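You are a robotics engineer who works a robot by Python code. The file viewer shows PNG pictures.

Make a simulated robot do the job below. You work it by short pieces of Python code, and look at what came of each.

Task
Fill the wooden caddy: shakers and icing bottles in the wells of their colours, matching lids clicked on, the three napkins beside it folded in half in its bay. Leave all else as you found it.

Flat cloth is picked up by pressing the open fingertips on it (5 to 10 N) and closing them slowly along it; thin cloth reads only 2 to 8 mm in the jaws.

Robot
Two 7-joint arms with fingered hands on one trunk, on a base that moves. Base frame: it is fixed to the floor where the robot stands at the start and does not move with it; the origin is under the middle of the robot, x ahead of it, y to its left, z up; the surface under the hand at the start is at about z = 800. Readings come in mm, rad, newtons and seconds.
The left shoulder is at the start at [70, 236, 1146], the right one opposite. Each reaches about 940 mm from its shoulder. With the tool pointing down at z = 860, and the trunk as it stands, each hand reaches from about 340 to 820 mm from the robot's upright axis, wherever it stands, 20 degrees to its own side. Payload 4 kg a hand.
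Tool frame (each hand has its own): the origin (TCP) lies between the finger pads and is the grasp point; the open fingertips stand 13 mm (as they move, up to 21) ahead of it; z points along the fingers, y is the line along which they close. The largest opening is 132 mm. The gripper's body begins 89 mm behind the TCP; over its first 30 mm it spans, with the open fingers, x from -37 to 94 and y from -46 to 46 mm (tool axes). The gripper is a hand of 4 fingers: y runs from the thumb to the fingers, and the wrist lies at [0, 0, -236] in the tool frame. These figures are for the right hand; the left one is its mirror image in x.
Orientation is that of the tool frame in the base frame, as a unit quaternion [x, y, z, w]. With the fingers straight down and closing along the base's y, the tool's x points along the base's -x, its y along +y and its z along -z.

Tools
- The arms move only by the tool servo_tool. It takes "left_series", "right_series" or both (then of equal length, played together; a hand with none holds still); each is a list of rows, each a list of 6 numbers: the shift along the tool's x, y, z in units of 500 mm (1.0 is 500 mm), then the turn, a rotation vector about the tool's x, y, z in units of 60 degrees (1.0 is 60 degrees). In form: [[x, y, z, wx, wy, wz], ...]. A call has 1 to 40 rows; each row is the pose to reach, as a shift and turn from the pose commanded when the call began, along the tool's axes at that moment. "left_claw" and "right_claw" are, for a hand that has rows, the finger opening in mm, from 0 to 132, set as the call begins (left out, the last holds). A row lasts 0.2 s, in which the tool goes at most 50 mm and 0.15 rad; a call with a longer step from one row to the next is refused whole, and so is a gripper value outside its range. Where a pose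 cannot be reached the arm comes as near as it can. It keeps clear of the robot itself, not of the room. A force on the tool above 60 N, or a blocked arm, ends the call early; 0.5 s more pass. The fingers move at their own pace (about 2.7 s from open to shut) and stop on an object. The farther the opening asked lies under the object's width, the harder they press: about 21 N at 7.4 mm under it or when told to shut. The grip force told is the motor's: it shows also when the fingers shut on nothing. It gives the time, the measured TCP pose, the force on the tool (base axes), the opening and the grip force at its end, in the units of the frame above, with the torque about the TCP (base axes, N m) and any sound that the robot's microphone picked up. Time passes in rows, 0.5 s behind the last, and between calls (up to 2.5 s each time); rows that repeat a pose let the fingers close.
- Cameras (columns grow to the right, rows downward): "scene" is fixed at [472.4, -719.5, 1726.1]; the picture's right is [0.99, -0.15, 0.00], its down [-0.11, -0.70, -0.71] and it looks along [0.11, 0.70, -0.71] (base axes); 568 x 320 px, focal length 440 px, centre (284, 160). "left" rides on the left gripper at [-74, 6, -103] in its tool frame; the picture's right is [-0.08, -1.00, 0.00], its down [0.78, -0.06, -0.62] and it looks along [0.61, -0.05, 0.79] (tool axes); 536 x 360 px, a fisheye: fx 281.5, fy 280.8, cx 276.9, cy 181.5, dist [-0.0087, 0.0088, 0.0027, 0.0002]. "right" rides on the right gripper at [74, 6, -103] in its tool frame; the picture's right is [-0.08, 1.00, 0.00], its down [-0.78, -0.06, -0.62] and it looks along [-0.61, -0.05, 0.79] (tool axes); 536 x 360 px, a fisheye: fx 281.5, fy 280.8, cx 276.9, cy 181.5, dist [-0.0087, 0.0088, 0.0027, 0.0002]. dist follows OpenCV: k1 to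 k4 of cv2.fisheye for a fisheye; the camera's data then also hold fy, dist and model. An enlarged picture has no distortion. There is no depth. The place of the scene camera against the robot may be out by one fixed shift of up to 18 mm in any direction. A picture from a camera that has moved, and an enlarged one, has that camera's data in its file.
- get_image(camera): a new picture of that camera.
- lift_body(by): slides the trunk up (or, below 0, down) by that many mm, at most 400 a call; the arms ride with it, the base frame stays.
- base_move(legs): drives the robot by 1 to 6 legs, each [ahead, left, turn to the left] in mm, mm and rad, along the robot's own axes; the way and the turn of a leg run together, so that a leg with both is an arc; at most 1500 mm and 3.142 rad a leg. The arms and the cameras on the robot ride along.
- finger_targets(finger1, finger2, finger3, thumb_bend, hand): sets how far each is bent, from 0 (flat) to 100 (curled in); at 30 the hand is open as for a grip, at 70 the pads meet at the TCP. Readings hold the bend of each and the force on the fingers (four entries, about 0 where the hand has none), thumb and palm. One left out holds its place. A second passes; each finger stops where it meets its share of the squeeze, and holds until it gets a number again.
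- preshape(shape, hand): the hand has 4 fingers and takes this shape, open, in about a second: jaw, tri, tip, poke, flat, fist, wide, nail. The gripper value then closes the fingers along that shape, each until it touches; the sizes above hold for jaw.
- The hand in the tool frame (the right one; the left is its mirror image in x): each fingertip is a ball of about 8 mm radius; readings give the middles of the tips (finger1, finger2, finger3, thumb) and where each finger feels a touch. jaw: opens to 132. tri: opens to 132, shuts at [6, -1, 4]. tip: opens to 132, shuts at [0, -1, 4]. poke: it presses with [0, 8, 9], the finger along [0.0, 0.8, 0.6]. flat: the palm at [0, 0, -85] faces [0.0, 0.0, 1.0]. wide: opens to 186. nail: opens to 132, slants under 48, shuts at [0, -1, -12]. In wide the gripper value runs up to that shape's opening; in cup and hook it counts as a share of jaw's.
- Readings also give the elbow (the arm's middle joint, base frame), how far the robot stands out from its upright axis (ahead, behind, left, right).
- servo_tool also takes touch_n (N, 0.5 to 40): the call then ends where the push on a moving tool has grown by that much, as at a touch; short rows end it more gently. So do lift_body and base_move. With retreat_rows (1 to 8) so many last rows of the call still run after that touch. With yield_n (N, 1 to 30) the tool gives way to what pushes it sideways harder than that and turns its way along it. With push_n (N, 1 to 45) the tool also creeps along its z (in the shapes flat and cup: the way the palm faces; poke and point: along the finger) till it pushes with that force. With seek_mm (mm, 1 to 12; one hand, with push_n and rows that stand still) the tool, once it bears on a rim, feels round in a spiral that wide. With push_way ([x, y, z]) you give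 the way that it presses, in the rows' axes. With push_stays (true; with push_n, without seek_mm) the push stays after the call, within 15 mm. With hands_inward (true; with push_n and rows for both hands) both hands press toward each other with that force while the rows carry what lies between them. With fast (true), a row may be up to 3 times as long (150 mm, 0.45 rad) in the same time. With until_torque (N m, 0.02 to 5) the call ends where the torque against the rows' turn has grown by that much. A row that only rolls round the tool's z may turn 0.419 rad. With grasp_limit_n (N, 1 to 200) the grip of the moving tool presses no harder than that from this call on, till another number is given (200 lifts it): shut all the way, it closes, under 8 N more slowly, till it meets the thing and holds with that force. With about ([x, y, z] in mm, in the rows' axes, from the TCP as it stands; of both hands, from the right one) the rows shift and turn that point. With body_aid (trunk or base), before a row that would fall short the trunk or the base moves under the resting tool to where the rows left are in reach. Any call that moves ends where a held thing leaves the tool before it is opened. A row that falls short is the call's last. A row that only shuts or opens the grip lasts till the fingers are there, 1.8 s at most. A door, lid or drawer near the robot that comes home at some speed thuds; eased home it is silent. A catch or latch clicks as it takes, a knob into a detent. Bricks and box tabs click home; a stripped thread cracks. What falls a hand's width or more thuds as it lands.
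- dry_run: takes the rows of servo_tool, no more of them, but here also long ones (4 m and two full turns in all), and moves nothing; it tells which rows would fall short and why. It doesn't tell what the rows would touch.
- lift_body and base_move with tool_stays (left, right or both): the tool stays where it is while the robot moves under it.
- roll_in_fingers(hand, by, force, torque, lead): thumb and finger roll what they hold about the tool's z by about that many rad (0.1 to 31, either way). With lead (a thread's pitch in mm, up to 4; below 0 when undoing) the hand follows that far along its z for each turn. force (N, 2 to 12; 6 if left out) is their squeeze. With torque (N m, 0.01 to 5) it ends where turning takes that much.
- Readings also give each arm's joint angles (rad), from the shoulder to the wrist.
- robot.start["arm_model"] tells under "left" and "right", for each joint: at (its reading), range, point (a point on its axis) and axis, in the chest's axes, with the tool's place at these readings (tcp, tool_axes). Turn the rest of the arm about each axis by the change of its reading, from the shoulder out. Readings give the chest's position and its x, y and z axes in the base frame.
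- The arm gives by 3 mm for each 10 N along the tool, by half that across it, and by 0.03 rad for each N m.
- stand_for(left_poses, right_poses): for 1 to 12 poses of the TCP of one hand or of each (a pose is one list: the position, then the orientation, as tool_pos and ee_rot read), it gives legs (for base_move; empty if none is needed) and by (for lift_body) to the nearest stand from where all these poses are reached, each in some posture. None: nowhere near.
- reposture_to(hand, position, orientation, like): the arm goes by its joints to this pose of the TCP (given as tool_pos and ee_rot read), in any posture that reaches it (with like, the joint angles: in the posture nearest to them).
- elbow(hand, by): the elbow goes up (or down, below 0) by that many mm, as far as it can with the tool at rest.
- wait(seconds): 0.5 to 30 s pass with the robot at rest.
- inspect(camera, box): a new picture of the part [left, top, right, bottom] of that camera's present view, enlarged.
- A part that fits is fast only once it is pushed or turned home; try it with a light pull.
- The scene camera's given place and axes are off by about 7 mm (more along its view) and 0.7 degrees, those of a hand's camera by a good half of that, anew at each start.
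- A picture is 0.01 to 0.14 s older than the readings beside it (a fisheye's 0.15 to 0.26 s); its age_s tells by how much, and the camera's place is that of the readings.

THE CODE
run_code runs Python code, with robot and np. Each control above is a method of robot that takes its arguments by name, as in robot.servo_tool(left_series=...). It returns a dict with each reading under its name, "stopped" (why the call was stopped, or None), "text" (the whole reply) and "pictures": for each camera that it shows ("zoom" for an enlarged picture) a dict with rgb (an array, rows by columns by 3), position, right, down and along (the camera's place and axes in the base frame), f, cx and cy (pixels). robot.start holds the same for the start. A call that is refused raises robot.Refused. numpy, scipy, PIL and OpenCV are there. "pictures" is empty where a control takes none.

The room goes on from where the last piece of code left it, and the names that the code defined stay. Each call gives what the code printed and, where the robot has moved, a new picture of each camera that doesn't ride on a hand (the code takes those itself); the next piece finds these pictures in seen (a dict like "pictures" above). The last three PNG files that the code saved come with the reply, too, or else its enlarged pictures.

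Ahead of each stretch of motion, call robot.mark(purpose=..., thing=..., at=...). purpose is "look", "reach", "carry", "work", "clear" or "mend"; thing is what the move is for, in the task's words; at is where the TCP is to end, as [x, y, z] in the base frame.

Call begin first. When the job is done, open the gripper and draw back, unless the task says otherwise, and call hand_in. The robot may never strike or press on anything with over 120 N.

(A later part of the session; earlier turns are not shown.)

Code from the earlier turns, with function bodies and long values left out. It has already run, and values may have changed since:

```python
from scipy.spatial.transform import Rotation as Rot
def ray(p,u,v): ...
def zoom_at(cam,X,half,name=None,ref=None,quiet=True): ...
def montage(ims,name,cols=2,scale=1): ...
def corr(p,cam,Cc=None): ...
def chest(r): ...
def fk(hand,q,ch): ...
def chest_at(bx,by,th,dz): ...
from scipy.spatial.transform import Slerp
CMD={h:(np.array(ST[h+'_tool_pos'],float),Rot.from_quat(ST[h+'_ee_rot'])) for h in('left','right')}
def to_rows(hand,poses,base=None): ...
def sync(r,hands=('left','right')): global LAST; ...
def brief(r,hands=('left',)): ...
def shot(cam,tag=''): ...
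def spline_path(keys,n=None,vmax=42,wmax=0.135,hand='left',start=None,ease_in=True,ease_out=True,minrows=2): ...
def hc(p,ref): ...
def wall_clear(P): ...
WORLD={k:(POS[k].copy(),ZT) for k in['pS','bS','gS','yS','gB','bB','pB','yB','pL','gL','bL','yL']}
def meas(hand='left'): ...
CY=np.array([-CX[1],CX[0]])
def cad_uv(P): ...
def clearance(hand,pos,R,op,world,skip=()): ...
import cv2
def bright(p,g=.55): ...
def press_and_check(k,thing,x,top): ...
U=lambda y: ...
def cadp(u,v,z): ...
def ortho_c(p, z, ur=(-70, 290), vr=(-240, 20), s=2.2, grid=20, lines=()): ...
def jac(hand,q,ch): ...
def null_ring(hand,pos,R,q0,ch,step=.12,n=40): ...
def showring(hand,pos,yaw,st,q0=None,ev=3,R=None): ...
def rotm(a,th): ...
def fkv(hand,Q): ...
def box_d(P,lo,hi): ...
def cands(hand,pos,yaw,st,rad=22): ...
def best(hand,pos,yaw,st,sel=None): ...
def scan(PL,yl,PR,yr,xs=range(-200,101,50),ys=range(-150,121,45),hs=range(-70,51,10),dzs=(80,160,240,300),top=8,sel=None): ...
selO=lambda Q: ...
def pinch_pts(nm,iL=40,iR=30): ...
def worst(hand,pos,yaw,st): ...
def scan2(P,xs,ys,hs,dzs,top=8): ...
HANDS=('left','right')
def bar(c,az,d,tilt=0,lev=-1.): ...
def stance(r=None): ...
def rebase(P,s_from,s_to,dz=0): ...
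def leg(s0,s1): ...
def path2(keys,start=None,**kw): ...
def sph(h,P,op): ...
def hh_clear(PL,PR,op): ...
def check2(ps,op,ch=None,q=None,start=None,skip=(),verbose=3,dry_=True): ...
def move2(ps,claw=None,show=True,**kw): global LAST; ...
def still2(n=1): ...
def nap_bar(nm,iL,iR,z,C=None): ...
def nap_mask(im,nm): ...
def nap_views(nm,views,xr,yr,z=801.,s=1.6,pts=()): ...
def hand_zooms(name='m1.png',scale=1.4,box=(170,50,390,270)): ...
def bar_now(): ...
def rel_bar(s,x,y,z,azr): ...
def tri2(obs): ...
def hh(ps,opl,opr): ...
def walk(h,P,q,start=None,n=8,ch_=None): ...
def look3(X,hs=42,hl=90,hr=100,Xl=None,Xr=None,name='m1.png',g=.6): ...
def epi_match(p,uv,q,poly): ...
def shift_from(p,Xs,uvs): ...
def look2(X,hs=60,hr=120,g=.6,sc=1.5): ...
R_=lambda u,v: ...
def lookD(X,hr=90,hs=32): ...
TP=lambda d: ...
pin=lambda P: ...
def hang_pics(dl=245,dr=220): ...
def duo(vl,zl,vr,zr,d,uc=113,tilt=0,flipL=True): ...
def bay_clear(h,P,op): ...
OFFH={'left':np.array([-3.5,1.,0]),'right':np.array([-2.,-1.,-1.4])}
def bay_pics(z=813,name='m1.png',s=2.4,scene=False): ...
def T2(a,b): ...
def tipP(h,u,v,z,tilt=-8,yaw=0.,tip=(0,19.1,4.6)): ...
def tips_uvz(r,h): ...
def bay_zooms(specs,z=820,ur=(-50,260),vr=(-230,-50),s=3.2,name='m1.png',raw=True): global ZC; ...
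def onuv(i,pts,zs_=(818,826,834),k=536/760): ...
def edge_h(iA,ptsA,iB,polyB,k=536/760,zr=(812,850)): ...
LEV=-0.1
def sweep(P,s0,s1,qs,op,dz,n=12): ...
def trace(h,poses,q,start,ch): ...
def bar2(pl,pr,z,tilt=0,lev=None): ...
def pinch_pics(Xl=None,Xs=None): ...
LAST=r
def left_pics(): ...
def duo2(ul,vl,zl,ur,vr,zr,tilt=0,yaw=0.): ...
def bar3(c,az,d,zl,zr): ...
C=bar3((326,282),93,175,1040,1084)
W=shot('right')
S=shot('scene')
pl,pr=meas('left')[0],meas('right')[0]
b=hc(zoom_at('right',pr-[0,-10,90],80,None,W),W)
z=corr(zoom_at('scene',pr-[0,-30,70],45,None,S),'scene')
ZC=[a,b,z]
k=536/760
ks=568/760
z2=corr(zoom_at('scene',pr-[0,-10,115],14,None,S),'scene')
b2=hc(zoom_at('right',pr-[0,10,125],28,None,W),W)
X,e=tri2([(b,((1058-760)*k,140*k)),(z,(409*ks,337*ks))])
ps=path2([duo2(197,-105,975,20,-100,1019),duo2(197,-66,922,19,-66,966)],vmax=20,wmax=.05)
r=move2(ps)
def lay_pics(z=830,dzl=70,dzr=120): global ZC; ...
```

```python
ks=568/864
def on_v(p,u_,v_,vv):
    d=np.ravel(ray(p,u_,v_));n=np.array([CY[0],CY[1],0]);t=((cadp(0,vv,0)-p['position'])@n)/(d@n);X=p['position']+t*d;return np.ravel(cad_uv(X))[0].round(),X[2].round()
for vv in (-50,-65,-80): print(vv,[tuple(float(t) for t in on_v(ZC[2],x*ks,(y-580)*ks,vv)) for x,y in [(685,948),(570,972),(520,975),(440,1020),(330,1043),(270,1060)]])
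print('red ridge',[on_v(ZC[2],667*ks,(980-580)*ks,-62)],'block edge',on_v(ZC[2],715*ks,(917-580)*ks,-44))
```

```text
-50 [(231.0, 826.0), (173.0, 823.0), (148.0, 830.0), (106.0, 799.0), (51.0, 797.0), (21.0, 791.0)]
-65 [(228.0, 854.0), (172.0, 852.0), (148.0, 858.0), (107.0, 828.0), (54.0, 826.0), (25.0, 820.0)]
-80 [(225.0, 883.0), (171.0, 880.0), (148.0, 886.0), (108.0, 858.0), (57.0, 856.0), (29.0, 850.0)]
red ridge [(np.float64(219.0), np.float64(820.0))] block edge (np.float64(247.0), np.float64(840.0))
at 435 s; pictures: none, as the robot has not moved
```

```python
keys=[duo2(197,-62,904,19,-54,958),duo2(197,-73,885,19,-65,938),duo2(196,-100,859,20,-92,911),duo2(196,-122,840,20,-115,890)]
ps=path2(keys,vmax=9,wmax=.05);check2(ps,5,skip=('caddy',),verbose=0);print(min(bay_clear('left',P,5) for P in ps['left']))
r=move2(ps)
lay_pics(822)
```

```text
left ik err 0.0 elbow-wall 220 joint margin [1.29 0.71 0.45 0.67 0.36 1.95 0.87] clear (np.float64(15.267022140444933), 'bL')
right ik err 0.0 elbow-wall 644 joint margin [1.18 0.44 0.4  0.48 0.37 1.93 1.89] clear (np.float64(40.95586954802418), 'pL')
rows 14 hand-hand 39.8
dry: every row is in reach
14.8
t=438.4 stop=None
 left pos=[ 497.1 -319.2  840.2] yaw=-176.4 zax=[0.0, -0.004, -1.0] F=[-2.9 -1.3  2.1] M=[ 0.19 -0.49 -0.01] op=2.3 grip=10.0 q=[ 1.51  0.32 -2.11  1.51 -1.   -0.04  2.03]
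 right pos=[ 322.3 -324.3  888.2] yaw=3.6 zax=[-0.004, -0.0, -1.0] F=[-0.1  0.1  0.2] M=[-0.03  0.01  0.03] op=10.6 grip=11.6 q=[ 1.66  0.12 -2.15  1.89 -1.   -0.09  0.89]
  left joints allow a turn about the tool's z of: [5.236, -1.047]
  right joints allow a turn about the tool's z of: [2.269, -4.014]
  stops so far: 1, the hardest at 60 N
at 438 s; pictures: scene, m1.png
```

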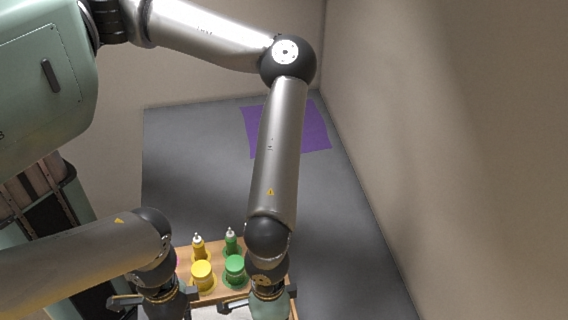

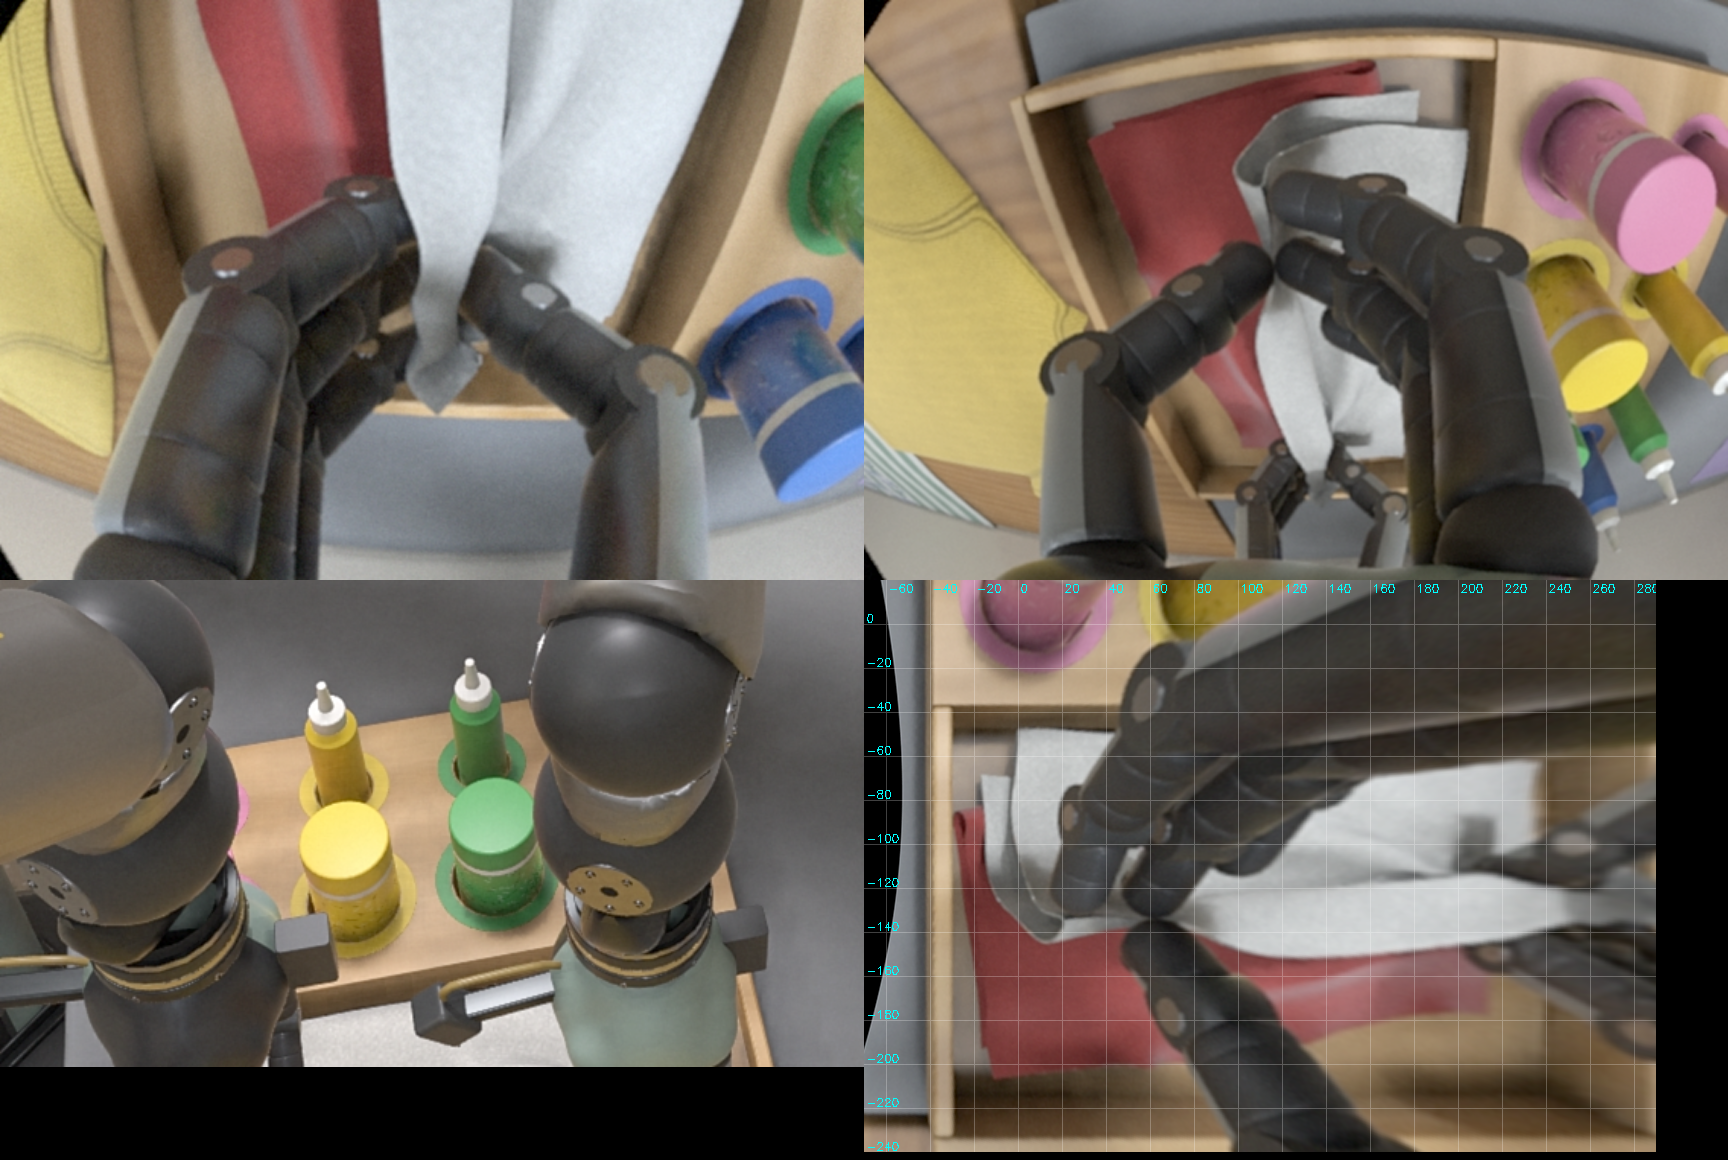

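```python
keys=[duo2(196,-127,837,20,-145,863),duo2(196,-132,835,20,-168,843),duo2(196,-134,834,20,-177,836)]
ps=path2(keys,vmax=9,wmax=.05);check2(ps,5,skip=('caddy',),verbose=0);print([min(bay_clear(h,P,20) for P in ps[h]) for h in HANDS])
r=move2(ps)
lay_pics(822)
```

```text
left ik err 0.0 elbow-wall 254 joint margin [1.47 0.68 0.45 1.03 0.46 1.99 0.99] clear (np.float64(33.307044543558334), 'bL')
right ik err 0.0 elbow-wall 665 joint margin [1.31 0.53 0.31 0.64 0.48 1.92 2.14] clear (np.float64(48.04514097038194), 'pL')
rows 11 hand-hand 25.2
dry: every row is in reach
[np.float64(8.8), np.float64(6.3)]
t=441.2 stop=None
 left pos=[ 497.7 -331.3  833.8] yaw=-176.4 zax=[0.0, -0.006, -1.0] F=[-2.8 -1.4  1.9] M=[ 0.2  -0.44 -0.03] op=2.3 grip=10.0 q=[ 1.5   0.28 -2.13  1.45 -0.98 -0.01  2.02]
 right pos=[ 326.5 -385.8  834.5] yaw=3.6 zax=[0.002, -0.002, -1.0] F=[-0.1  0.7  0.3] M=[-0.11 -0.01  0.03] op=10.6 grip=11.1 q=[ 1.53  0.23 -2.18  1.72 -0.96 -0.13  0.63]
  left joints allow a turn about the tool's z of: [5.236, -1.222]
  right joints allow a turn about the tool's z of: [2.618, -3.84]
  stops so far: 1, the hardest at 60 N
at 441 s; pictures: scene, m1.png
```

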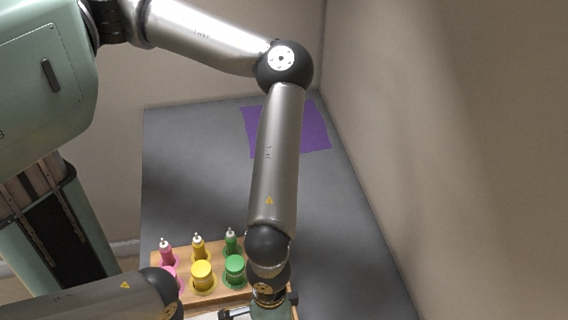

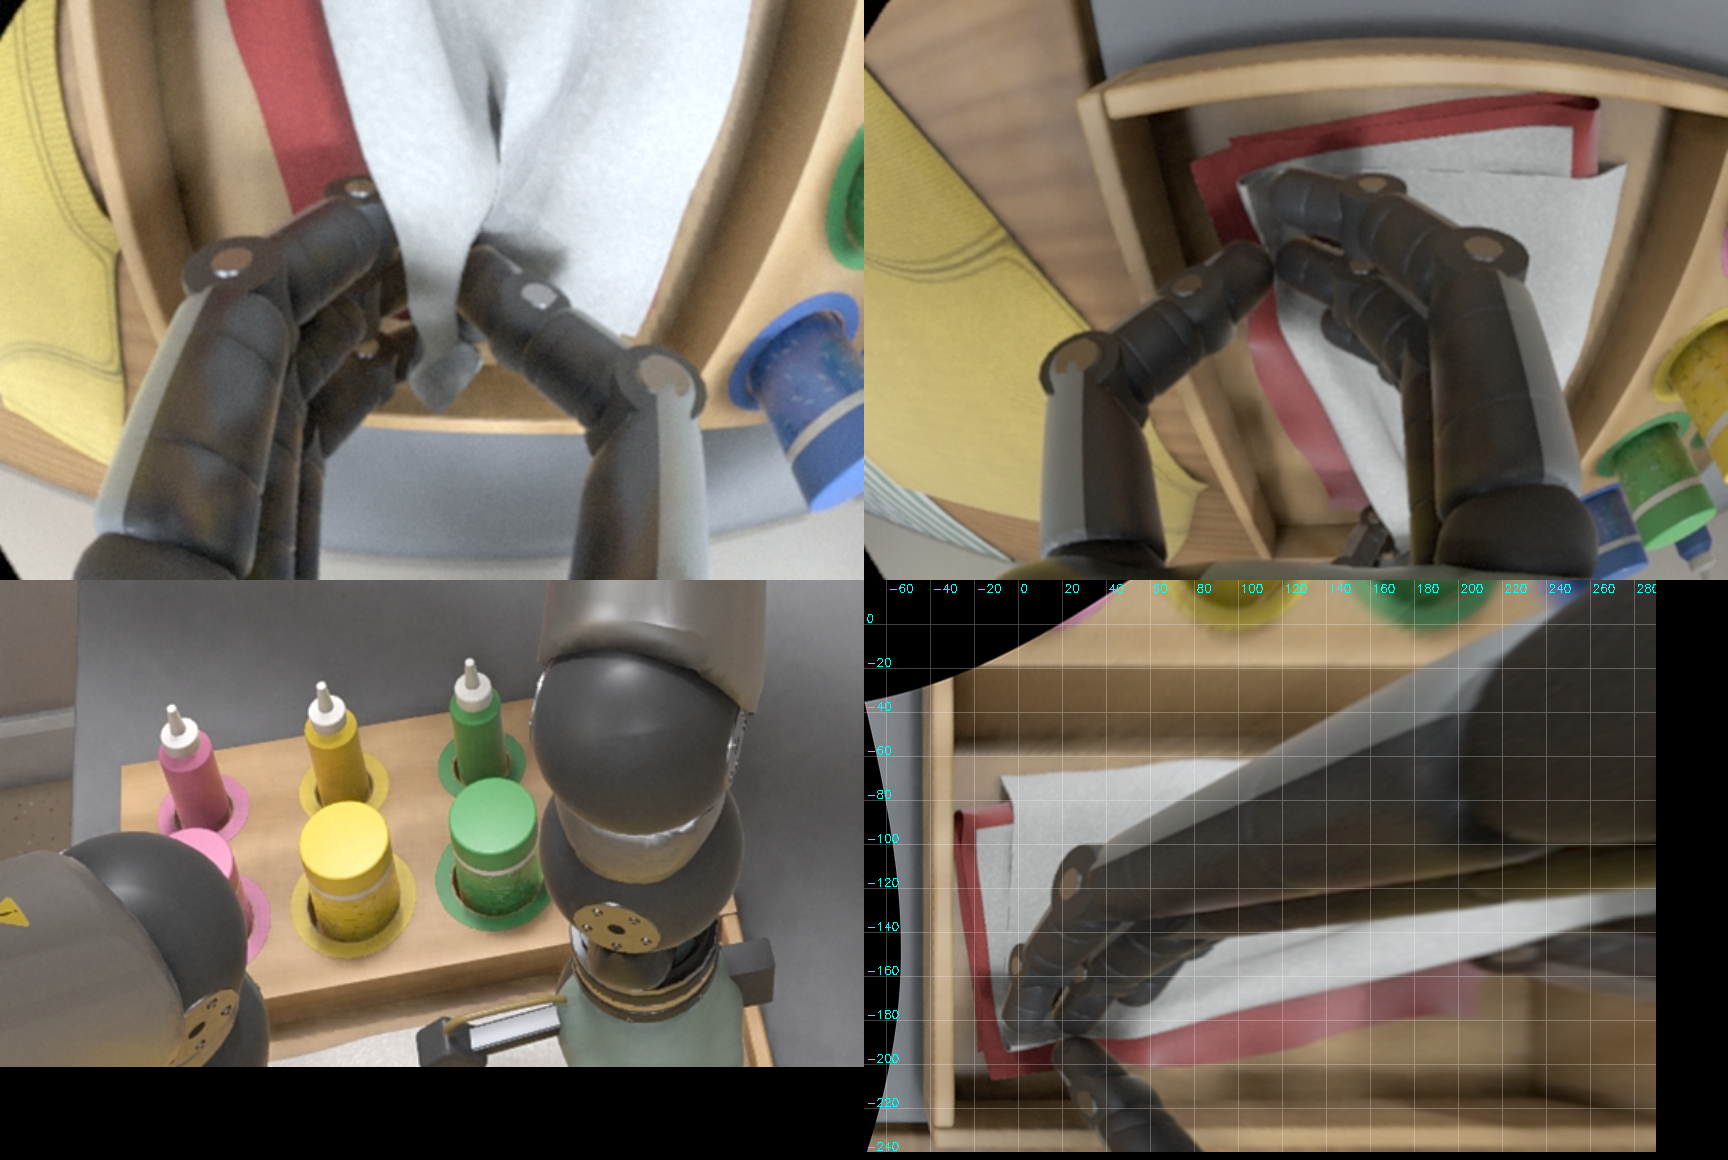

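```python
kl=[duo2(196,v,z,20,-177,836)['left'] for v,z in [(-148,841),(-170,851),(-184,875),(-180,915)]]
pl=[CMD['left']]*3+spline_path(kl,hand='left',vmax=11,wmax=.05)
kr=[duo2(196,-134,834,u,v,z)['right'] for u,v,z in [(20,-178,846),(16,-178,880),(10,-175,925)]]
prr=[CMD['right']]*3+spline_path(kr,hand='right',n=len(pl)-3)
ps={'left':pl,'right':prr};check2(ps,40,skip=('caddy',),verbose=0);print(min(bay_clear('left',P,40) for P in pl),min(bay_clear('right',P,20) for P in prr))
robot.mark(purpose='clear',thing='white napkin',at=[float(x) for x in pl[-1][0]])
r=robot.servo_tool(**{h+'_series':to_rows(h,ps[h]) for h in HANDS},left_claw=40,right_claw=20);LAST=r
for h in HANDS: CMD[h]=ps[h][-1]
brief(r,HANDS)
bay_pics(822)
```

```text
left ik err 0.1 elbow-wall 262 joint margin [1.34 0.57 0.43 1.08 0.36 1.87 0.98] clear (np.float64(44.414412504449814), 'bL')
right ik err 0.0 elbow-wall 693 joint margin [1.27 0.62 0.38 0.61 0.39 1.89 2.27] clear (np.float64(89.95956300167718), 'pL')
rows 15 hand-hand 22.3
dry: every row is in reach
8.8 6.3
t=446.1 stop=None
 left pos=[ 501.2 -377.3  914.5] yaw=-176.4 zax=[0.002, -0.004, -1.0] F=[-2.9 -1.4  1.9] M=[ 0.2  -0.49 -0.02] op=39.6 grip=0.1 q=[ 1.63  0.22 -2.05  1.41 -1.11  0.12  2.04]
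 right pos=[ 316.5 -384.6  923.4] yaw=3.6 zax=[0.002, -0.002, -1.0] F=[0.  0.3 0.1] M=[-0.07  0.02  0.03] op=18.8 grip=0.1 q=[ 1.71  0.3  -2.09  1.92 -1.07 -0.04  0.75]
  left joints allow a turn about the tool's z of: [5.236, -1.047]
  right joints allow a turn about the tool's z of: [2.269, -3.84]
  stops so far: 1, the hardest at 60 N
at 446 s; pictures: scene, m1.png
```

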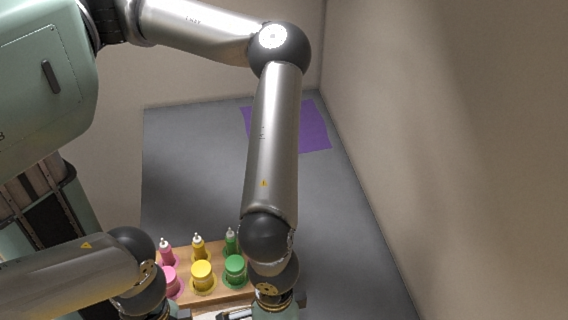

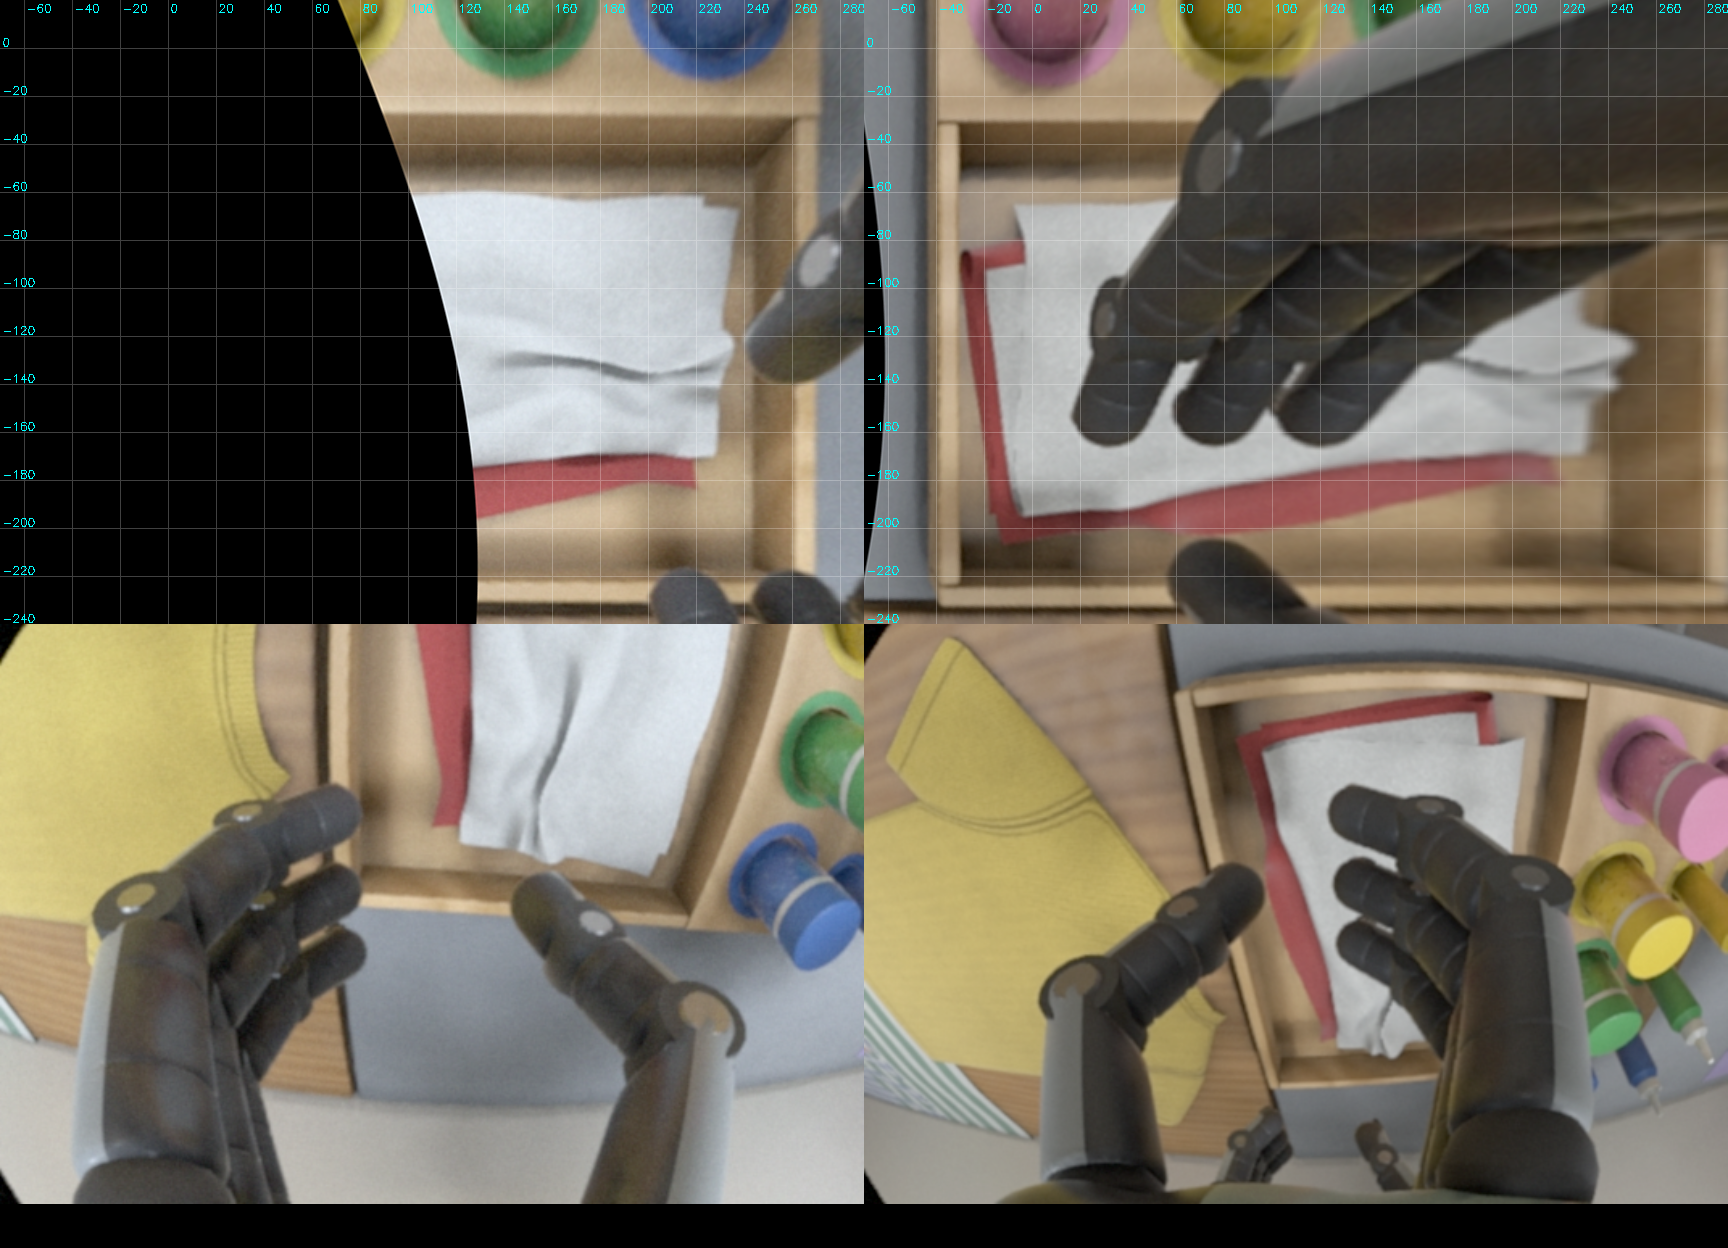

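```python
cP,azP,dP=nap_bar('purple',34,32,823);print(cP,azP,dP)
s0=stance();ch0=chest(LAST);dz0=ch0[0][2]-1145.7
for S,dz in [((88,-30,28),196),((88,-30,28),140),((88,-30,28),100),((88,-30,28),60),((88,0,25),196),((88,0,25),140),((88,30,22),196),((88,30,22),140),((88,60,18),196),((88,60,18),140),((88,60,26),196),((88,90,15),196),((88,90,22),196)]:
    S=np.array(S,float);ready=bar([570,275,992+dz-dz0],azP,dP,lev=LEV);rb=rebase(ready,S,s0,dz0-dz);o=[]
    for h in HANDS:
        q,E,W,JM=trace(h,[rb[h]],np.array(LAST[h+'_joint angles']),CMD[h],ch0)
        q2,E2,W2,JM2=trace(h,[bar([cP[0],cP[1],870],azP,dP)[h],bar([cP[0],cP[1],813],azP,dP)[h]],q,ready[h],chest_at(*S,dz))
        o.append((rb[h][0][:2].round().tolist(),round(float(E),1),round(float(JM),2),round(float(E2),1),round(W2),round(float(JM2),2),q2.round(2).tolist()))
    print(S,dz,'base-wall',round(485+(S[0]-179)*.063-S[1]));print('   ',o[0]);print('   ',o[1])
```

```text
[626.56 336.75 823.  ] 93.45430646482558 182.95230466898676
[ 88. -30.  28.] 196 base-wall 509
    ([570.0, -370.0], 0.0, 0.23, 0.1, 64, 0.09, [1.29, -0.1, -2.48, 0.3, -0.89, 0.67, 1.93])
    ([399.0, -436.0], 0.0, 0.37, 0.2, 240, 0.22, [1.42, -0.17, -2.34, 0.75, -0.91, 0.42, -0.03])
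[ 88. -30.  28.] 140 base-wall 509
    ([570.0, -370.0], 0.0, 0.23, 0.3, 63, 0.26, [1.46, 0.04, -2.22, 0.59, -1.05, 0.45, 1.86])
    ([399.0, -436.0], 0.0, 0.37, 0.3, 241, 0.3, [1.55, -0.1, -2.27, 0.93, -0.97, 0.39, 0.01])
[ 88. -30.  28.] 100 base-wall 509
    ([570.0, -370.0], 0.0, 0.23, 0.3, 62, 0.25, [1.54, 0.1, -2.17, 0.72, -1.1, 0.42, 1.88])
    ([399.0, -436.0], 0.0, 0.37, 0.3, 241, 0.34, [1.63, -0.06, -2.23, 1.02, -1.01, 0.4, 0.03])
[ 88. -30.  28.] 60 base-wall 509
    ([570.0, -370.0], 0.0, 0.23, 0.3, 61, 0.23, [1.62, 0.13, -2.14, 0.81, -1.16, 0.41, 1.89])
    ([399.0, -436.0], 0.0, 0.37, 0.3, 242, 0.35, [1.71, -0.04, -2.19, 1.09, -1.06, 0.42, 0.05])
[88.  0. 25.] 196 base-wall 479
    ([559.0, -353.0], 0.0, 0.22, 0.2, 30, 0.28, [1.37, 0.08, -2.2, 0.63, -0.98, 0.36, 1.93])
    ([392.0, -428.0], 0.0, 0.37, 0.2, 241, 0.25, [1.43, -0.14, -2.32, 0.84, -0.91, 0.37, -0.04])
[88.  0. 25.] 140 base-wall 479
    ([559.0, -353.0], 0.0, 0.22, 0.3, 28, 0.25, [1.49, 0.17, -2.14, 0.83, -1.05, 0.31, 1.97])
    ([392.0, -428.0], 0.0, 0.37, 0.3, 242, 0.31, [1.56, -0.08, -2.25, 1.0, -0.97, 0.36, 0.0])
[88. 30. 22.] 196 base-wall 449
    ([547.0, -338.0], 0.0, 0.21, 0.1, 0, 0.27, [1.4, 0.19, -2.14, 0.84, -0.98, 0.24, 2.03])
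    ([384.0, -421.0], 0.0, 0.38, 0.1, 244, 0.26, [1.45, -0.13, -2.31, 0.91, -0.9, 0.33, -0.06])
[88. 30. 22.] 140 base-wall 449
    ([547.0, -338.0], 0.0, 0.21, 0.3, -2, 0.25, [1.51, 0.26, -2.1, 1.0, -1.06, 0.22, 2.07])
    ([384.0, -421.0], 0.0, 0.38, 0.3, 245, 0.32, [1.57, -0.07, -2.24, 1.07, -0.96, 0.33, -0.02])
[88. 60. 18.] 196 base-wall 419
    ([540.0, -316.0], 0.0, 0.2, 0.3, -30, 0.26, [1.41, 0.3, -2.11, 1.01, -0.98, 0.15, 2.13])
    ([384.0, -411.0], 0.0, 0.38, 0.1, 253, 0.26, [1.45, -0.14, -2.3, 0.94, -0.9, 0.31, -0.09])
[88. 60. 18.] 140 base-wall 419
    ([540.0, -316.0], 0.0, 0.2, 0.3, -32, 0.23, [1.52, 0.36, -2.07, 1.16, -1.06, 0.15, 2.17])
    ([384.0, -411.0], 0.0, 0.38, 0.3, 254, 0.32, [1.58, -0.09, -2.24, 1.1, -0.96, 0.31, -0.05])
[88. 60. 26.] 196 base-wall 419
    ([496.0, -382.0], 0.0, 0.2, 0.2, -5, 0.26, [1.38, 0.03, -2.16, 0.74, -1.0, 0.27, 2.03])
    ([328.0, -454.0], 0.0, 0.38, 0.3, 222, 0.3, [1.49, 0.09, -2.27, 1.16, -0.88, 0.21, -0.01])
[88. 90. 15.] 196 base-wall 389
    ([528.0, -305.0], 0.0, 0.19, 0.3, -53, 0.25, [1.42, 0.35, -2.09, 1.13, -0.98, 0.09, 2.21])
    ([377.0, -408.0], 0.0, 0.39, 0.1, 259, 0.27, [1.46, -0.13, -2.3, 0.99, -0.9, 0.29, -0.11])
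[88. 90. 22.] 196 base-wall 389
    ([492.0, -362.0], 0.0, 0.19, 0.1, -35, 0.25, [1.4, 0.14, -2.11, 0.93, -1.0, 0.17, 2.14])
    ([329.0, -445.0], 0.0, 0.38, 0.3, 231, 0.3, [1.5, 0.07, -2.27, 1.18, -0.88, 0.2, -0.05])
at 446 s; pictures: none, as the robot has not moved
```

```python
for S,dz in [((88,-70,32),196),((88,-70,32),140),((88,-70,32),80),((88,-50,34),140),((88,-50,34),80),((88,-30,36),140),((88,-30,36),80),((88,-30,40),80),((88,-60,30),140),((88,-90,30),140),((88,-90,30),80),((88,-110,30),80),((88,-90,26),140)]:
    S=np.array(S,float);ready=bar([575,265,992+dz-dz0],azP,dP,lev=LEV);rb=rebase(ready,S,s0,dz0-dz);o=[]
    for h in HANDS:
        q,E,W,JM=trace(h,[rb[h]],np.array(LAST[h+'_joint angles']),CMD[h],ch0)
        q2,E2,W2,JM2=trace(h,[bar([cP[0],cP[1],870],azP,dP)[h],bar([cP[0],cP[1],813],azP,dP)[h]],q,ready[h],chest_at(*S,dz))
        o.append((rb[h][0][:2].round().tolist(),round(float(E),1),round(float(JM),2),round(float(E2),1),round(W2),round(float(JM2),2),q2.round(2).tolist()))
    print(S,dz);print('   ',o[0]);print('   ',o[1])
```

```text
[ 88. -70.  32.] 196
    ([576.0, -403.0], 0.1, 0.23, 27.9, 123, 0.02, [1.21, -0.19, -2.55, 0.06, -0.88, 0.82, 1.86])
    ([401.0, -457.0], 0.0, 0.36, 0.3, 238, 0.17, [1.38, -0.21, -2.4, 0.59, -0.91, 0.51, -0.02])
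[ 88. -70.  32.] 140
    ([576.0, -403.0], 0.1, 0.23, 10.9, 121, 0.02, [1.45, -0.08, -2.55, 0.46, -0.83, 0.74, 2.0])
    ([401.0, -457.0], 0.0, 0.36, 0.2, 238, 0.27, [1.53, -0.13, -2.3, 0.81, -0.97, 0.45, 0.02])
[ 88. -70.  32.] 80
    ([576.0, -403.0], 0.1, 0.23, 0.2, 120, 0.08, [1.5, -0.12, -2.49, 0.36, -1.04, 0.79, 1.81])
    ([401.0, -457.0], 0.0, 0.36, 0.3, 239, 0.33, [1.65, -0.07, -2.23, 0.95, -1.04, 0.46, 0.05])
[ 88. -50.  34.] 140
    ([543.0, -426.0], 0.0, 0.23, 11.5, 114, 0.02, [1.33, -0.23, -2.55, 0.16, -0.98, 0.82, 1.84])
    ([366.0, -474.0], 0.0, 0.37, 0.3, 222, 0.31, [1.56, 0.02, -2.25, 1.01, -0.97, 0.35, 0.06])
[ 88. -50.  34.] 80
    ([543.0, -426.0], 0.0, 0.23, 0.3, 113, 0.06, [1.5, -0.19, -2.51, 0.35, -1.03, 0.8, 1.85])
    ([366.0, -474.0], 0.0, 0.37, 0.3, 223, 0.36, [1.68, 0.06, -2.2, 1.13, -1.03, 0.37, 0.09])
[ 88. -30.  36.] 140
    ([509.0, -446.0], 0.1, 0.22, 13.3, 109, 0.02, [1.31, -0.3, -2.55, 0.12, -1.0, 0.82, 1.83])
    ([331.0, -488.0], 0.0, 0.37, 0.3, 207, 0.33, [1.59, 0.14, -2.23, 1.16, -0.96, 0.28, 0.1])
[ 88. -30.  36.] 80
    ([509.0, -446.0], 0.1, 0.22, 0.3, 107, 0.03, [1.49, -0.26, -2.54, 0.34, -1.02, 0.82, 1.89])
    ([331.0, -488.0], 0.0, 0.37, 0.3, 208, 0.37, [1.7, 0.18, -2.19, 1.27, -1.03, 0.31, 0.12])
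[ 88. -30.  40.] 80
    ([480.0, -477.0], 0.1, 0.22, 20.6, 134, 0.02, [1.55, -0.28, -2.55, 0.49, -0.89, 0.82, 2.03])
    ([299.0, -507.0], 0.0, 0.36, 0.3, 195, 0.37, [1.72, 0.3, -2.2, 1.36, -1.02, 0.27, 0.16])
[ 88. -60.  30.] 140
    ([579.0, -387.0], 0.0, 0.23, 0.2, 102, 0.07, [1.39, -0.1, -2.5, 0.32, -0.95, 0.75, 1.87])
    ([406.0, -448.0], 0.0, 0.37, 0.2, 242, 0.25, [1.52, -0.15, -2.3, 0.8, -0.98, 0.46, 0.0])
[ 88. -90.  30.] 140
    ([607.0, -379.0], 0.1, 0.24, 9.5, 129, 0.02, [1.35, -0.1, -2.55, 0.19, -0.94, 0.83, 1.82])
    ([435.0, -439.0], 0.1, 0.36, 0.1, 258, 0.09, [1.46, -0.31, -2.43, 0.53, -0.97, 0.63, -0.02])
[ 88. -90.  30.] 80
    ([607.0, -379.0], 0.1, 0.24, 0.2, 128, 0.08, [1.5, -0.05, -2.48, 0.36, -1.04, 0.79, 1.78])
    ([435.0, -439.0], 0.1, 0.36, 0.3, 258, 0.17, [1.61, -0.23, -2.31, 0.72, -1.05, 0.58, -0.01])
[  88. -110.   30.] 80
    ([627.0, -374.0], 0.1, 0.25, 3.7, 148, 0.02, [1.49, -0.05, -2.55, 0.31, -0.99, 0.85, 1.79])
    ([454.0, -434.0], 0.1, 0.36, 0.1, 270, 0.05, [1.56, -0.35, -2.44, 0.52, -1.03, 0.73, -0.02])
[ 88. -90.  26.] 140
    ([630.0, -339.0], 0.1, 0.24, 0.2, 109, 0.17, [1.41, 0.05, -2.4, 0.38, -0.99, 0.67, 1.79])
    ([462.0, -411.0], 0.1, 0.36, 8.3, 278, 0.02, [1.48, -0.38, -2.55, 0.56, -0.83, 0.7, 0.09])
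at 446 s; pictures: none, as the robot has not moved
```

```python
cP,azP,dP=nap_bar('purple',42,27,823);print(cP,azP,dP)
S_PU=np.array([84.,-68,30]);DZP=85
ready=bar([520,255,995],azP,dP,lev=LEV);rb=rebase(ready,S_PU,s0)
mid={h:(CMD[h][0]*.7+rb[h][0]*.3+[0,0,25],Slerp([0,1],Rot.concatenate([CMD[h][1],rb[h][1]]))(.25)) for h in HANDS}
ps=path2([mid,rb],vmax=30,wmax=.1);qs=check2(ps,66,verbose=0);print({h:rb[h][0].round() for h in HANDS})
L=sweep(rb,s0,S_PU,qs,66,dz0,n=7);print(L)
low=bar([520,255,995+DZP-dz0],azP,dP,lev=LEV)
dn=path2([bar([cP[0]-15,cP[1]-10,860],azP,dP,lev=LEV),bar([cP[0],cP[1],826],azP,dP,lev=LEV),bar([cP[0],cP[1],813],azP,dP,lev=LEV)],start=low,vmax=35)
q2=check2(dn,66,ch=chest_at(*S_PU,DZP),q=qs,start=low,verbose=2,dry_=False)
```

```text
[626.95 330.26 823.  ] 93.45430646482558 179.95230466898676
left ik err 0.1 elbow-wall 241 joint margin [1.21 0.63 0.52 1.03 0.23 1.81 0.81] clear (np.float64(66.1235947498855), 'caddy')
right ik err 0.3 elbow-wall 683 joint margin [1.13 0.58 0.48 0.6  0.35 1.79 2.27] clear (np.float64(74.6404542614353), 'caddy')
rows 6 hand-hand 21.6
dry: every row is in reach
{'left': array([ 561., -339.,  995.]), 'right': array([ 391., -398.,  995.])}
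([47.0, -37.0, -44.0], [(121, 'bL'), (140, 'caddy')], [243, 687])
([50.0, -45.0, -32.0], [(104, 'bL'), (104, 'gL')], [239, 583])
([55.0, -52.0, -20.0], [(103, 'wall'), (74, 'bB')], [258, 485])
([60.0, -58.0, -7.0], [(87, 'wall'), (50, 'bB')], [276, 398])
([68.0, -63.0, 5.0], [(100, 'wall'), (94, 'bB')], [189, 326])
([76.0, -67.0, 18.0], [(141, 'wall'), (177, 'bB')], [117, 274])
([84.0, -68.0, 30.0], [(100, 'wall'), (205, 'wall')], [63, 242])
[43.16989912445279, -28.4566060613444, 1.296598775598299]
   left 1 [527. 353. 882.] [ 1.75  0.38 -2.    1.42 -1.23  0.22  2.15] 0 [ 262.  425. 1279.]
   left 3 [574. 388. 875.] [ 1.72  0.24 -2.07  1.08 -1.22  0.34  1.97] 0 [ 296.  391. 1266.]
   left 5 [616. 416. 847.] [ 1.6   0.01 -2.26  0.57 -1.18  0.58  1.78] 0 [ 340.  326. 1221.]
   left 7 [622. 420. 813.] [ 1.5  -0.08 -2.43  0.39 -1.08  0.74  1.8 ] 0 [ 349.  300. 1184.]
left ik err 0.2 elbow-wall 65 joint margin [1.21 0.32 0.13 0.36 0.23 1.27 0.85] clear (np.float64(31.717368362419847), 'wall')
   right 1 [537. 174. 882.] [ 1.83  0.15 -2.05  1.62 -1.11  0.24  0.36] 0 [ 570.  -88. 1307.]
   right 3 [585. 208. 875.] [ 1.8   0.05 -2.11  1.35 -1.1   0.34  0.2 ] 0 [ 557.  -59. 1295.]
   right 5 [627. 237. 847.] [ 1.72 -0.07 -2.21  1.02 -1.07  0.45  0.06] 0 [ 536.  -21. 1263.]
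   right 7 [632. 240. 813.] [ 1.64 -0.12 -2.26  0.92 -1.03  0.46  0.03] 0 [ 529.  -10. 1236.]
right ik err 0.1 elbow-wall 245 joint margin [1.13 0.29 0.31 0.89 0.35 1.54 2.64] clear (np.float64(94.32544835088504), 'wall')
rows 7 hand-hand 21.9
at 446 s; pictures: scene
```

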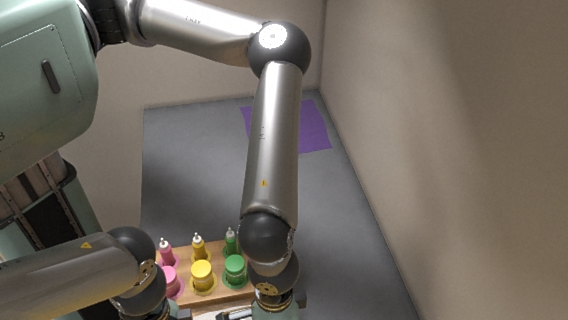

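```python
def sweep_min(P,s0,s1,qs,op,dz,n=13):
    L=leg(s0,s1);cw=[];ew=[]
    for t in np.linspace(0,1,n):
        D=L[2]*t;V=np.eye(2) if abs(D)<1e-6 else np.array([[np.sin(D),-(1-np.cos(D))],[1-np.cos(D),np.sin(D)]])/D
        a=np.radians(s0[2]);w=np.array([[np.cos(a),-np.sin(a)],[np.sin(a),np.cos(a)]])@(V@(np.array(L[:2])*t));s=np.array([s0[0]+w[0],s0[1]+w[1],s0[2]+np.degrees(D)])
        Q=rebase(P,s0,s);ch=chest_at(*s,dz)
        cw+=[(round(float(c[0])),c[1]) for c in [clearance(h,*Q[h],op,WORLD) for h in HANDS]];ew+=[round(float(wall_clear(fk(h,qs[h],ch)[2][3])[0])) for h in HANDS]
    return min(c for c in cw if c[1]=='wall'),min(c for c in cw if c[1]!='wall'),min(ew)
for S in [(84,-68,30),(84,-80,31),(84,-90,30)]:
  S=np.array(S,float)
  for c,az in [((575,265),93),((590,240),93),((600,200),93),((580,200),100),((560,270),100),((600,230),100)]:
    ready=bar([*c,995],az,dP,lev=LEV);rb=rebase(ready,S,s0);qs={};o=[]
    for h in HANDS:
        qs[h],E,W,JM=trace(h,[rb[h]],np.array(LAST[h+'_joint angles']),CMD[h],ch0)
        q2,E2,W2,JM2=trace(h,[bar([cP[0],cP[1],850],azP,dP)[h],bar([cP[0],cP[1],813],azP,dP)[h]],qs[h],(ready[h][0]+[0,0,DZP-dz0],ready[h][1]),chest_at(*S,DZP))
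        o.append((round(float(max(E,E2)),1),round(W2),round(float(min(JM,JM2)),2)))
    print(S,c,az,sweep_min(rb,s0,S,qs,66,dz0),o)
```

```text
[ 84. -68.  30.] (575, 265) 93 ((38, 'wall'), (69, 'bB'), 107) [(0.2, 113, 0.22), (0.2, 250, 0.28)]
[ 84. -68.  30.] (590, 240) 93 ((40, 'wall'), (71, 'bB'), 127) [(0.2, 127, 0.22), (0.2, 243, 0.28)]
[ 84. -68.  30.] (600, 200) 93 ((54, 'wall'), (72, 'bB'), 149) [(0.2, 140, 0.21), (0.2, 234, 0.28)]
[ 84. -68.  30.] (580, 200) 100 ((79, 'wall'), (68, 'bB'), 118) [(0.2, 116, 0.2), (0.2, 235, 0.28)]
[ 84. -68.  30.] (560, 270) 100 ((54, 'wall'), (69, 'bB'), 82) [(0.2, 93, 0.22), (0.2, 253, 0.28)]
[ 84. -68.  30.] (600, 230) 100 ((46, 'wall'), (86, 'bB'), 128) [(0.2, 127, 0.2), (0.2, 242, 0.28)]
[ 84. -80.  31.] (575, 265) 93 ((33, 'wall'), (72, 'bB'), 122) [(0.3, 129, 0.05), (0.3, 252, 0.27)]
[ 84. -80.  31.] (590, 240) 93 ((35, 'wall'), (74, 'bB'), 142) [(0.3, 144, 0.05), (0.3, 244, 0.27)]
[ 84. -80.  31.] (600, 200) 93 ((49, 'wall'), (74, 'bB'), 162) [(0.1, 156, 0.05), (0.3, 234, 0.27)]
[ 84. -80.  31.] (580, 200) 100 ((75, 'wall'), (69, 'bB'), 130) [(0.1, 130, 0.05), (0.3, 235, 0.27)]
[ 84. -80.  31.] (560, 270) 100 ((48, 'wall'), (72, 'bB'), 96) [(0.1, 108, 0.05), (0.3, 255, 0.27)]
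[ 84. -80.  31.] (600, 230) 100 ((41, 'wall'), (89, 'bB'), 142) [(0.3, 143, 0.05), (0.3, 243, 0.27)]
[ 84. -90.  30.] (575, 265) 93 ((28, 'wall'), (73, 'bB'), 126) [(0.3, 133, 0.05), (0.3, 262, 0.18)]
[ 84. -90.  30.] (590, 240) 93 ((31, 'wall'), (76, 'bB'), 145) [(0.3, 147, 0.05), (0.3, 254, 0.18)]
[ 84. -90.  30.] (600, 200) 93 ((46, 'wall'), (76, 'bB'), 164) [(0.1, 158, 0.05), (0.3, 242, 0.18)]
[ 84. -90.  30.] (580, 200) 100 ((71, 'wall'), (71, 'bB'), 133) [(0.1, 133, 0.05), (0.3, 243, 0.18)]
[ 84. -90.  30.] (560, 270) 100 ((44, 'wall'), (73, 'bB'), 100) [(0.1, 113, 0.05), (0.3, 265, 0.18)]
[ 84. -90.  30.] (600, 230) 100 ((38, 'wall'), (90, 'bB'), 145) [(0.3, 146, 0.05), (0.3, 252, 0.18)]
at 446 s; pictures: none, as the robot has not moved
```

```python
S_PU=np.array([84.,-68,30]);ready=bar([595,205,995],96,dP,lev=LEV);rb=rebase(ready,S_PU,s0)
mid={h:(CMD[h][0]*.7+rb[h][0]*.3+[0,0,25],Slerp([0,1],Rot.concatenate([CMD[h][1],rb[h][1]]))(.25)) for h in HANDS}
ps=path2([mid,rb],vmax=30,wmax=.1);qs=check2(ps,66,verbose=0)
robot.mark(purpose='reach',thing='purple napkin',at=[float(x) for x in cP])
r=move2(ps,claw=66,grasp_limit_n=21)
qn={h:np.array(LAST[h+'_joint angles']) for h in HANDS};s0=stance()
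m=sweep_min(CMD,s0,S_PU,qn,66,LAST['chest position'][2]-1145.7);print(m)
if r['stopped'] is None and m[0][0]>40 and m[2]>105:
    r=robot.base_move(legs=[leg(s0,S_PU)]);sync(r);brief(r,HANDS);print(stance(),r['left_elbow'],wall_clear(np.array(r['left_elbow'])))
    V=shot('left');W=shot('right');S=shot('scene')
    sz=corr(zoom_at('scene',np.array([627,335,801.]),50,None,S),'scene')
    montage(nap_views('purple',[hc(V,V),hc(W,W),sz],(460,800),(170,510),s=1.7),'m1.png',cols=3)
```

```text
left ik err 0.2 elbow-wall 273 joint margin [1.25 0.53 0.52 1.12 0.21 1.72 0.81] clear (np.float64(65.4088861028096), 'caddy')
right ik err 0.3 elbow-wall 717 joint margin [1.1  0.71 0.43 0.6  0.36 1.76 2.29] clear (np.float64(74.39004107775786), 'caddy')
rows 7 hand-hand 21.2
dry: every row is in reach
t=448.0 stop=None
 left pos=[ 532.4 -422.7  994.5] yaw=-158.3 zax=[-0.002, 0.002, -1.0] F=[-2.5 -1.4  1.9] M=[ 0.19 -0.41 -0.02] op=65.3 grip=0.0 q=[ 1.72  0.13 -1.98  1.18 -1.26  0.28  2.21]
 right pos=[ 365.3 -488.8  994.8] yaw=21.8 zax=[-0.007, 0.003, -1.0] F=[-0.3  0.4  0.3] M=[-0.12  0.    0.04] op=65.3 grip=0.0 q=[ 1.88  0.33 -2.13  1.66 -1.09  0.25  0.16]
  left joints allow a turn about the tool's z of: [5.585, -0.873]
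  right joints allow a turn about the tool's z of: [2.967, -3.316]
  stops so far: 1, the hardest at 60 N
((59, 'wall'), (74, 'bB'), 135)
t=451.7 stop=None
 left pos=[584.3 301.8 994.9] yaw=-83.4 zax=[0.0, -0.003, -1.0] F=[ 0.3 -2.7  1.7] M=[ 0.44 -0.01 -0.03] op=65.3 grip=0.2 q=[ 1.72  0.13 -1.98  1.18 -1.26  0.28  2.21]
 right pos=[605.  123.3 994.9] yaw=96.8 zax=[-0.003, -0.003, -1.0] F=[-0.2 -0.1  0.2] M=[-0.02 -0.06  0.04] op=65.3 grip=0.0 q=[ 1.88  0.33 -2.13  1.66 -1.09  0.25  0.16]
  stops so far: 1, the hardest at 60 N
[ 80.7  -66.3   30.83] [310.1, 367.1, 1381.7] [126.16]
at 452 s; pictures: scene, m1.png
```

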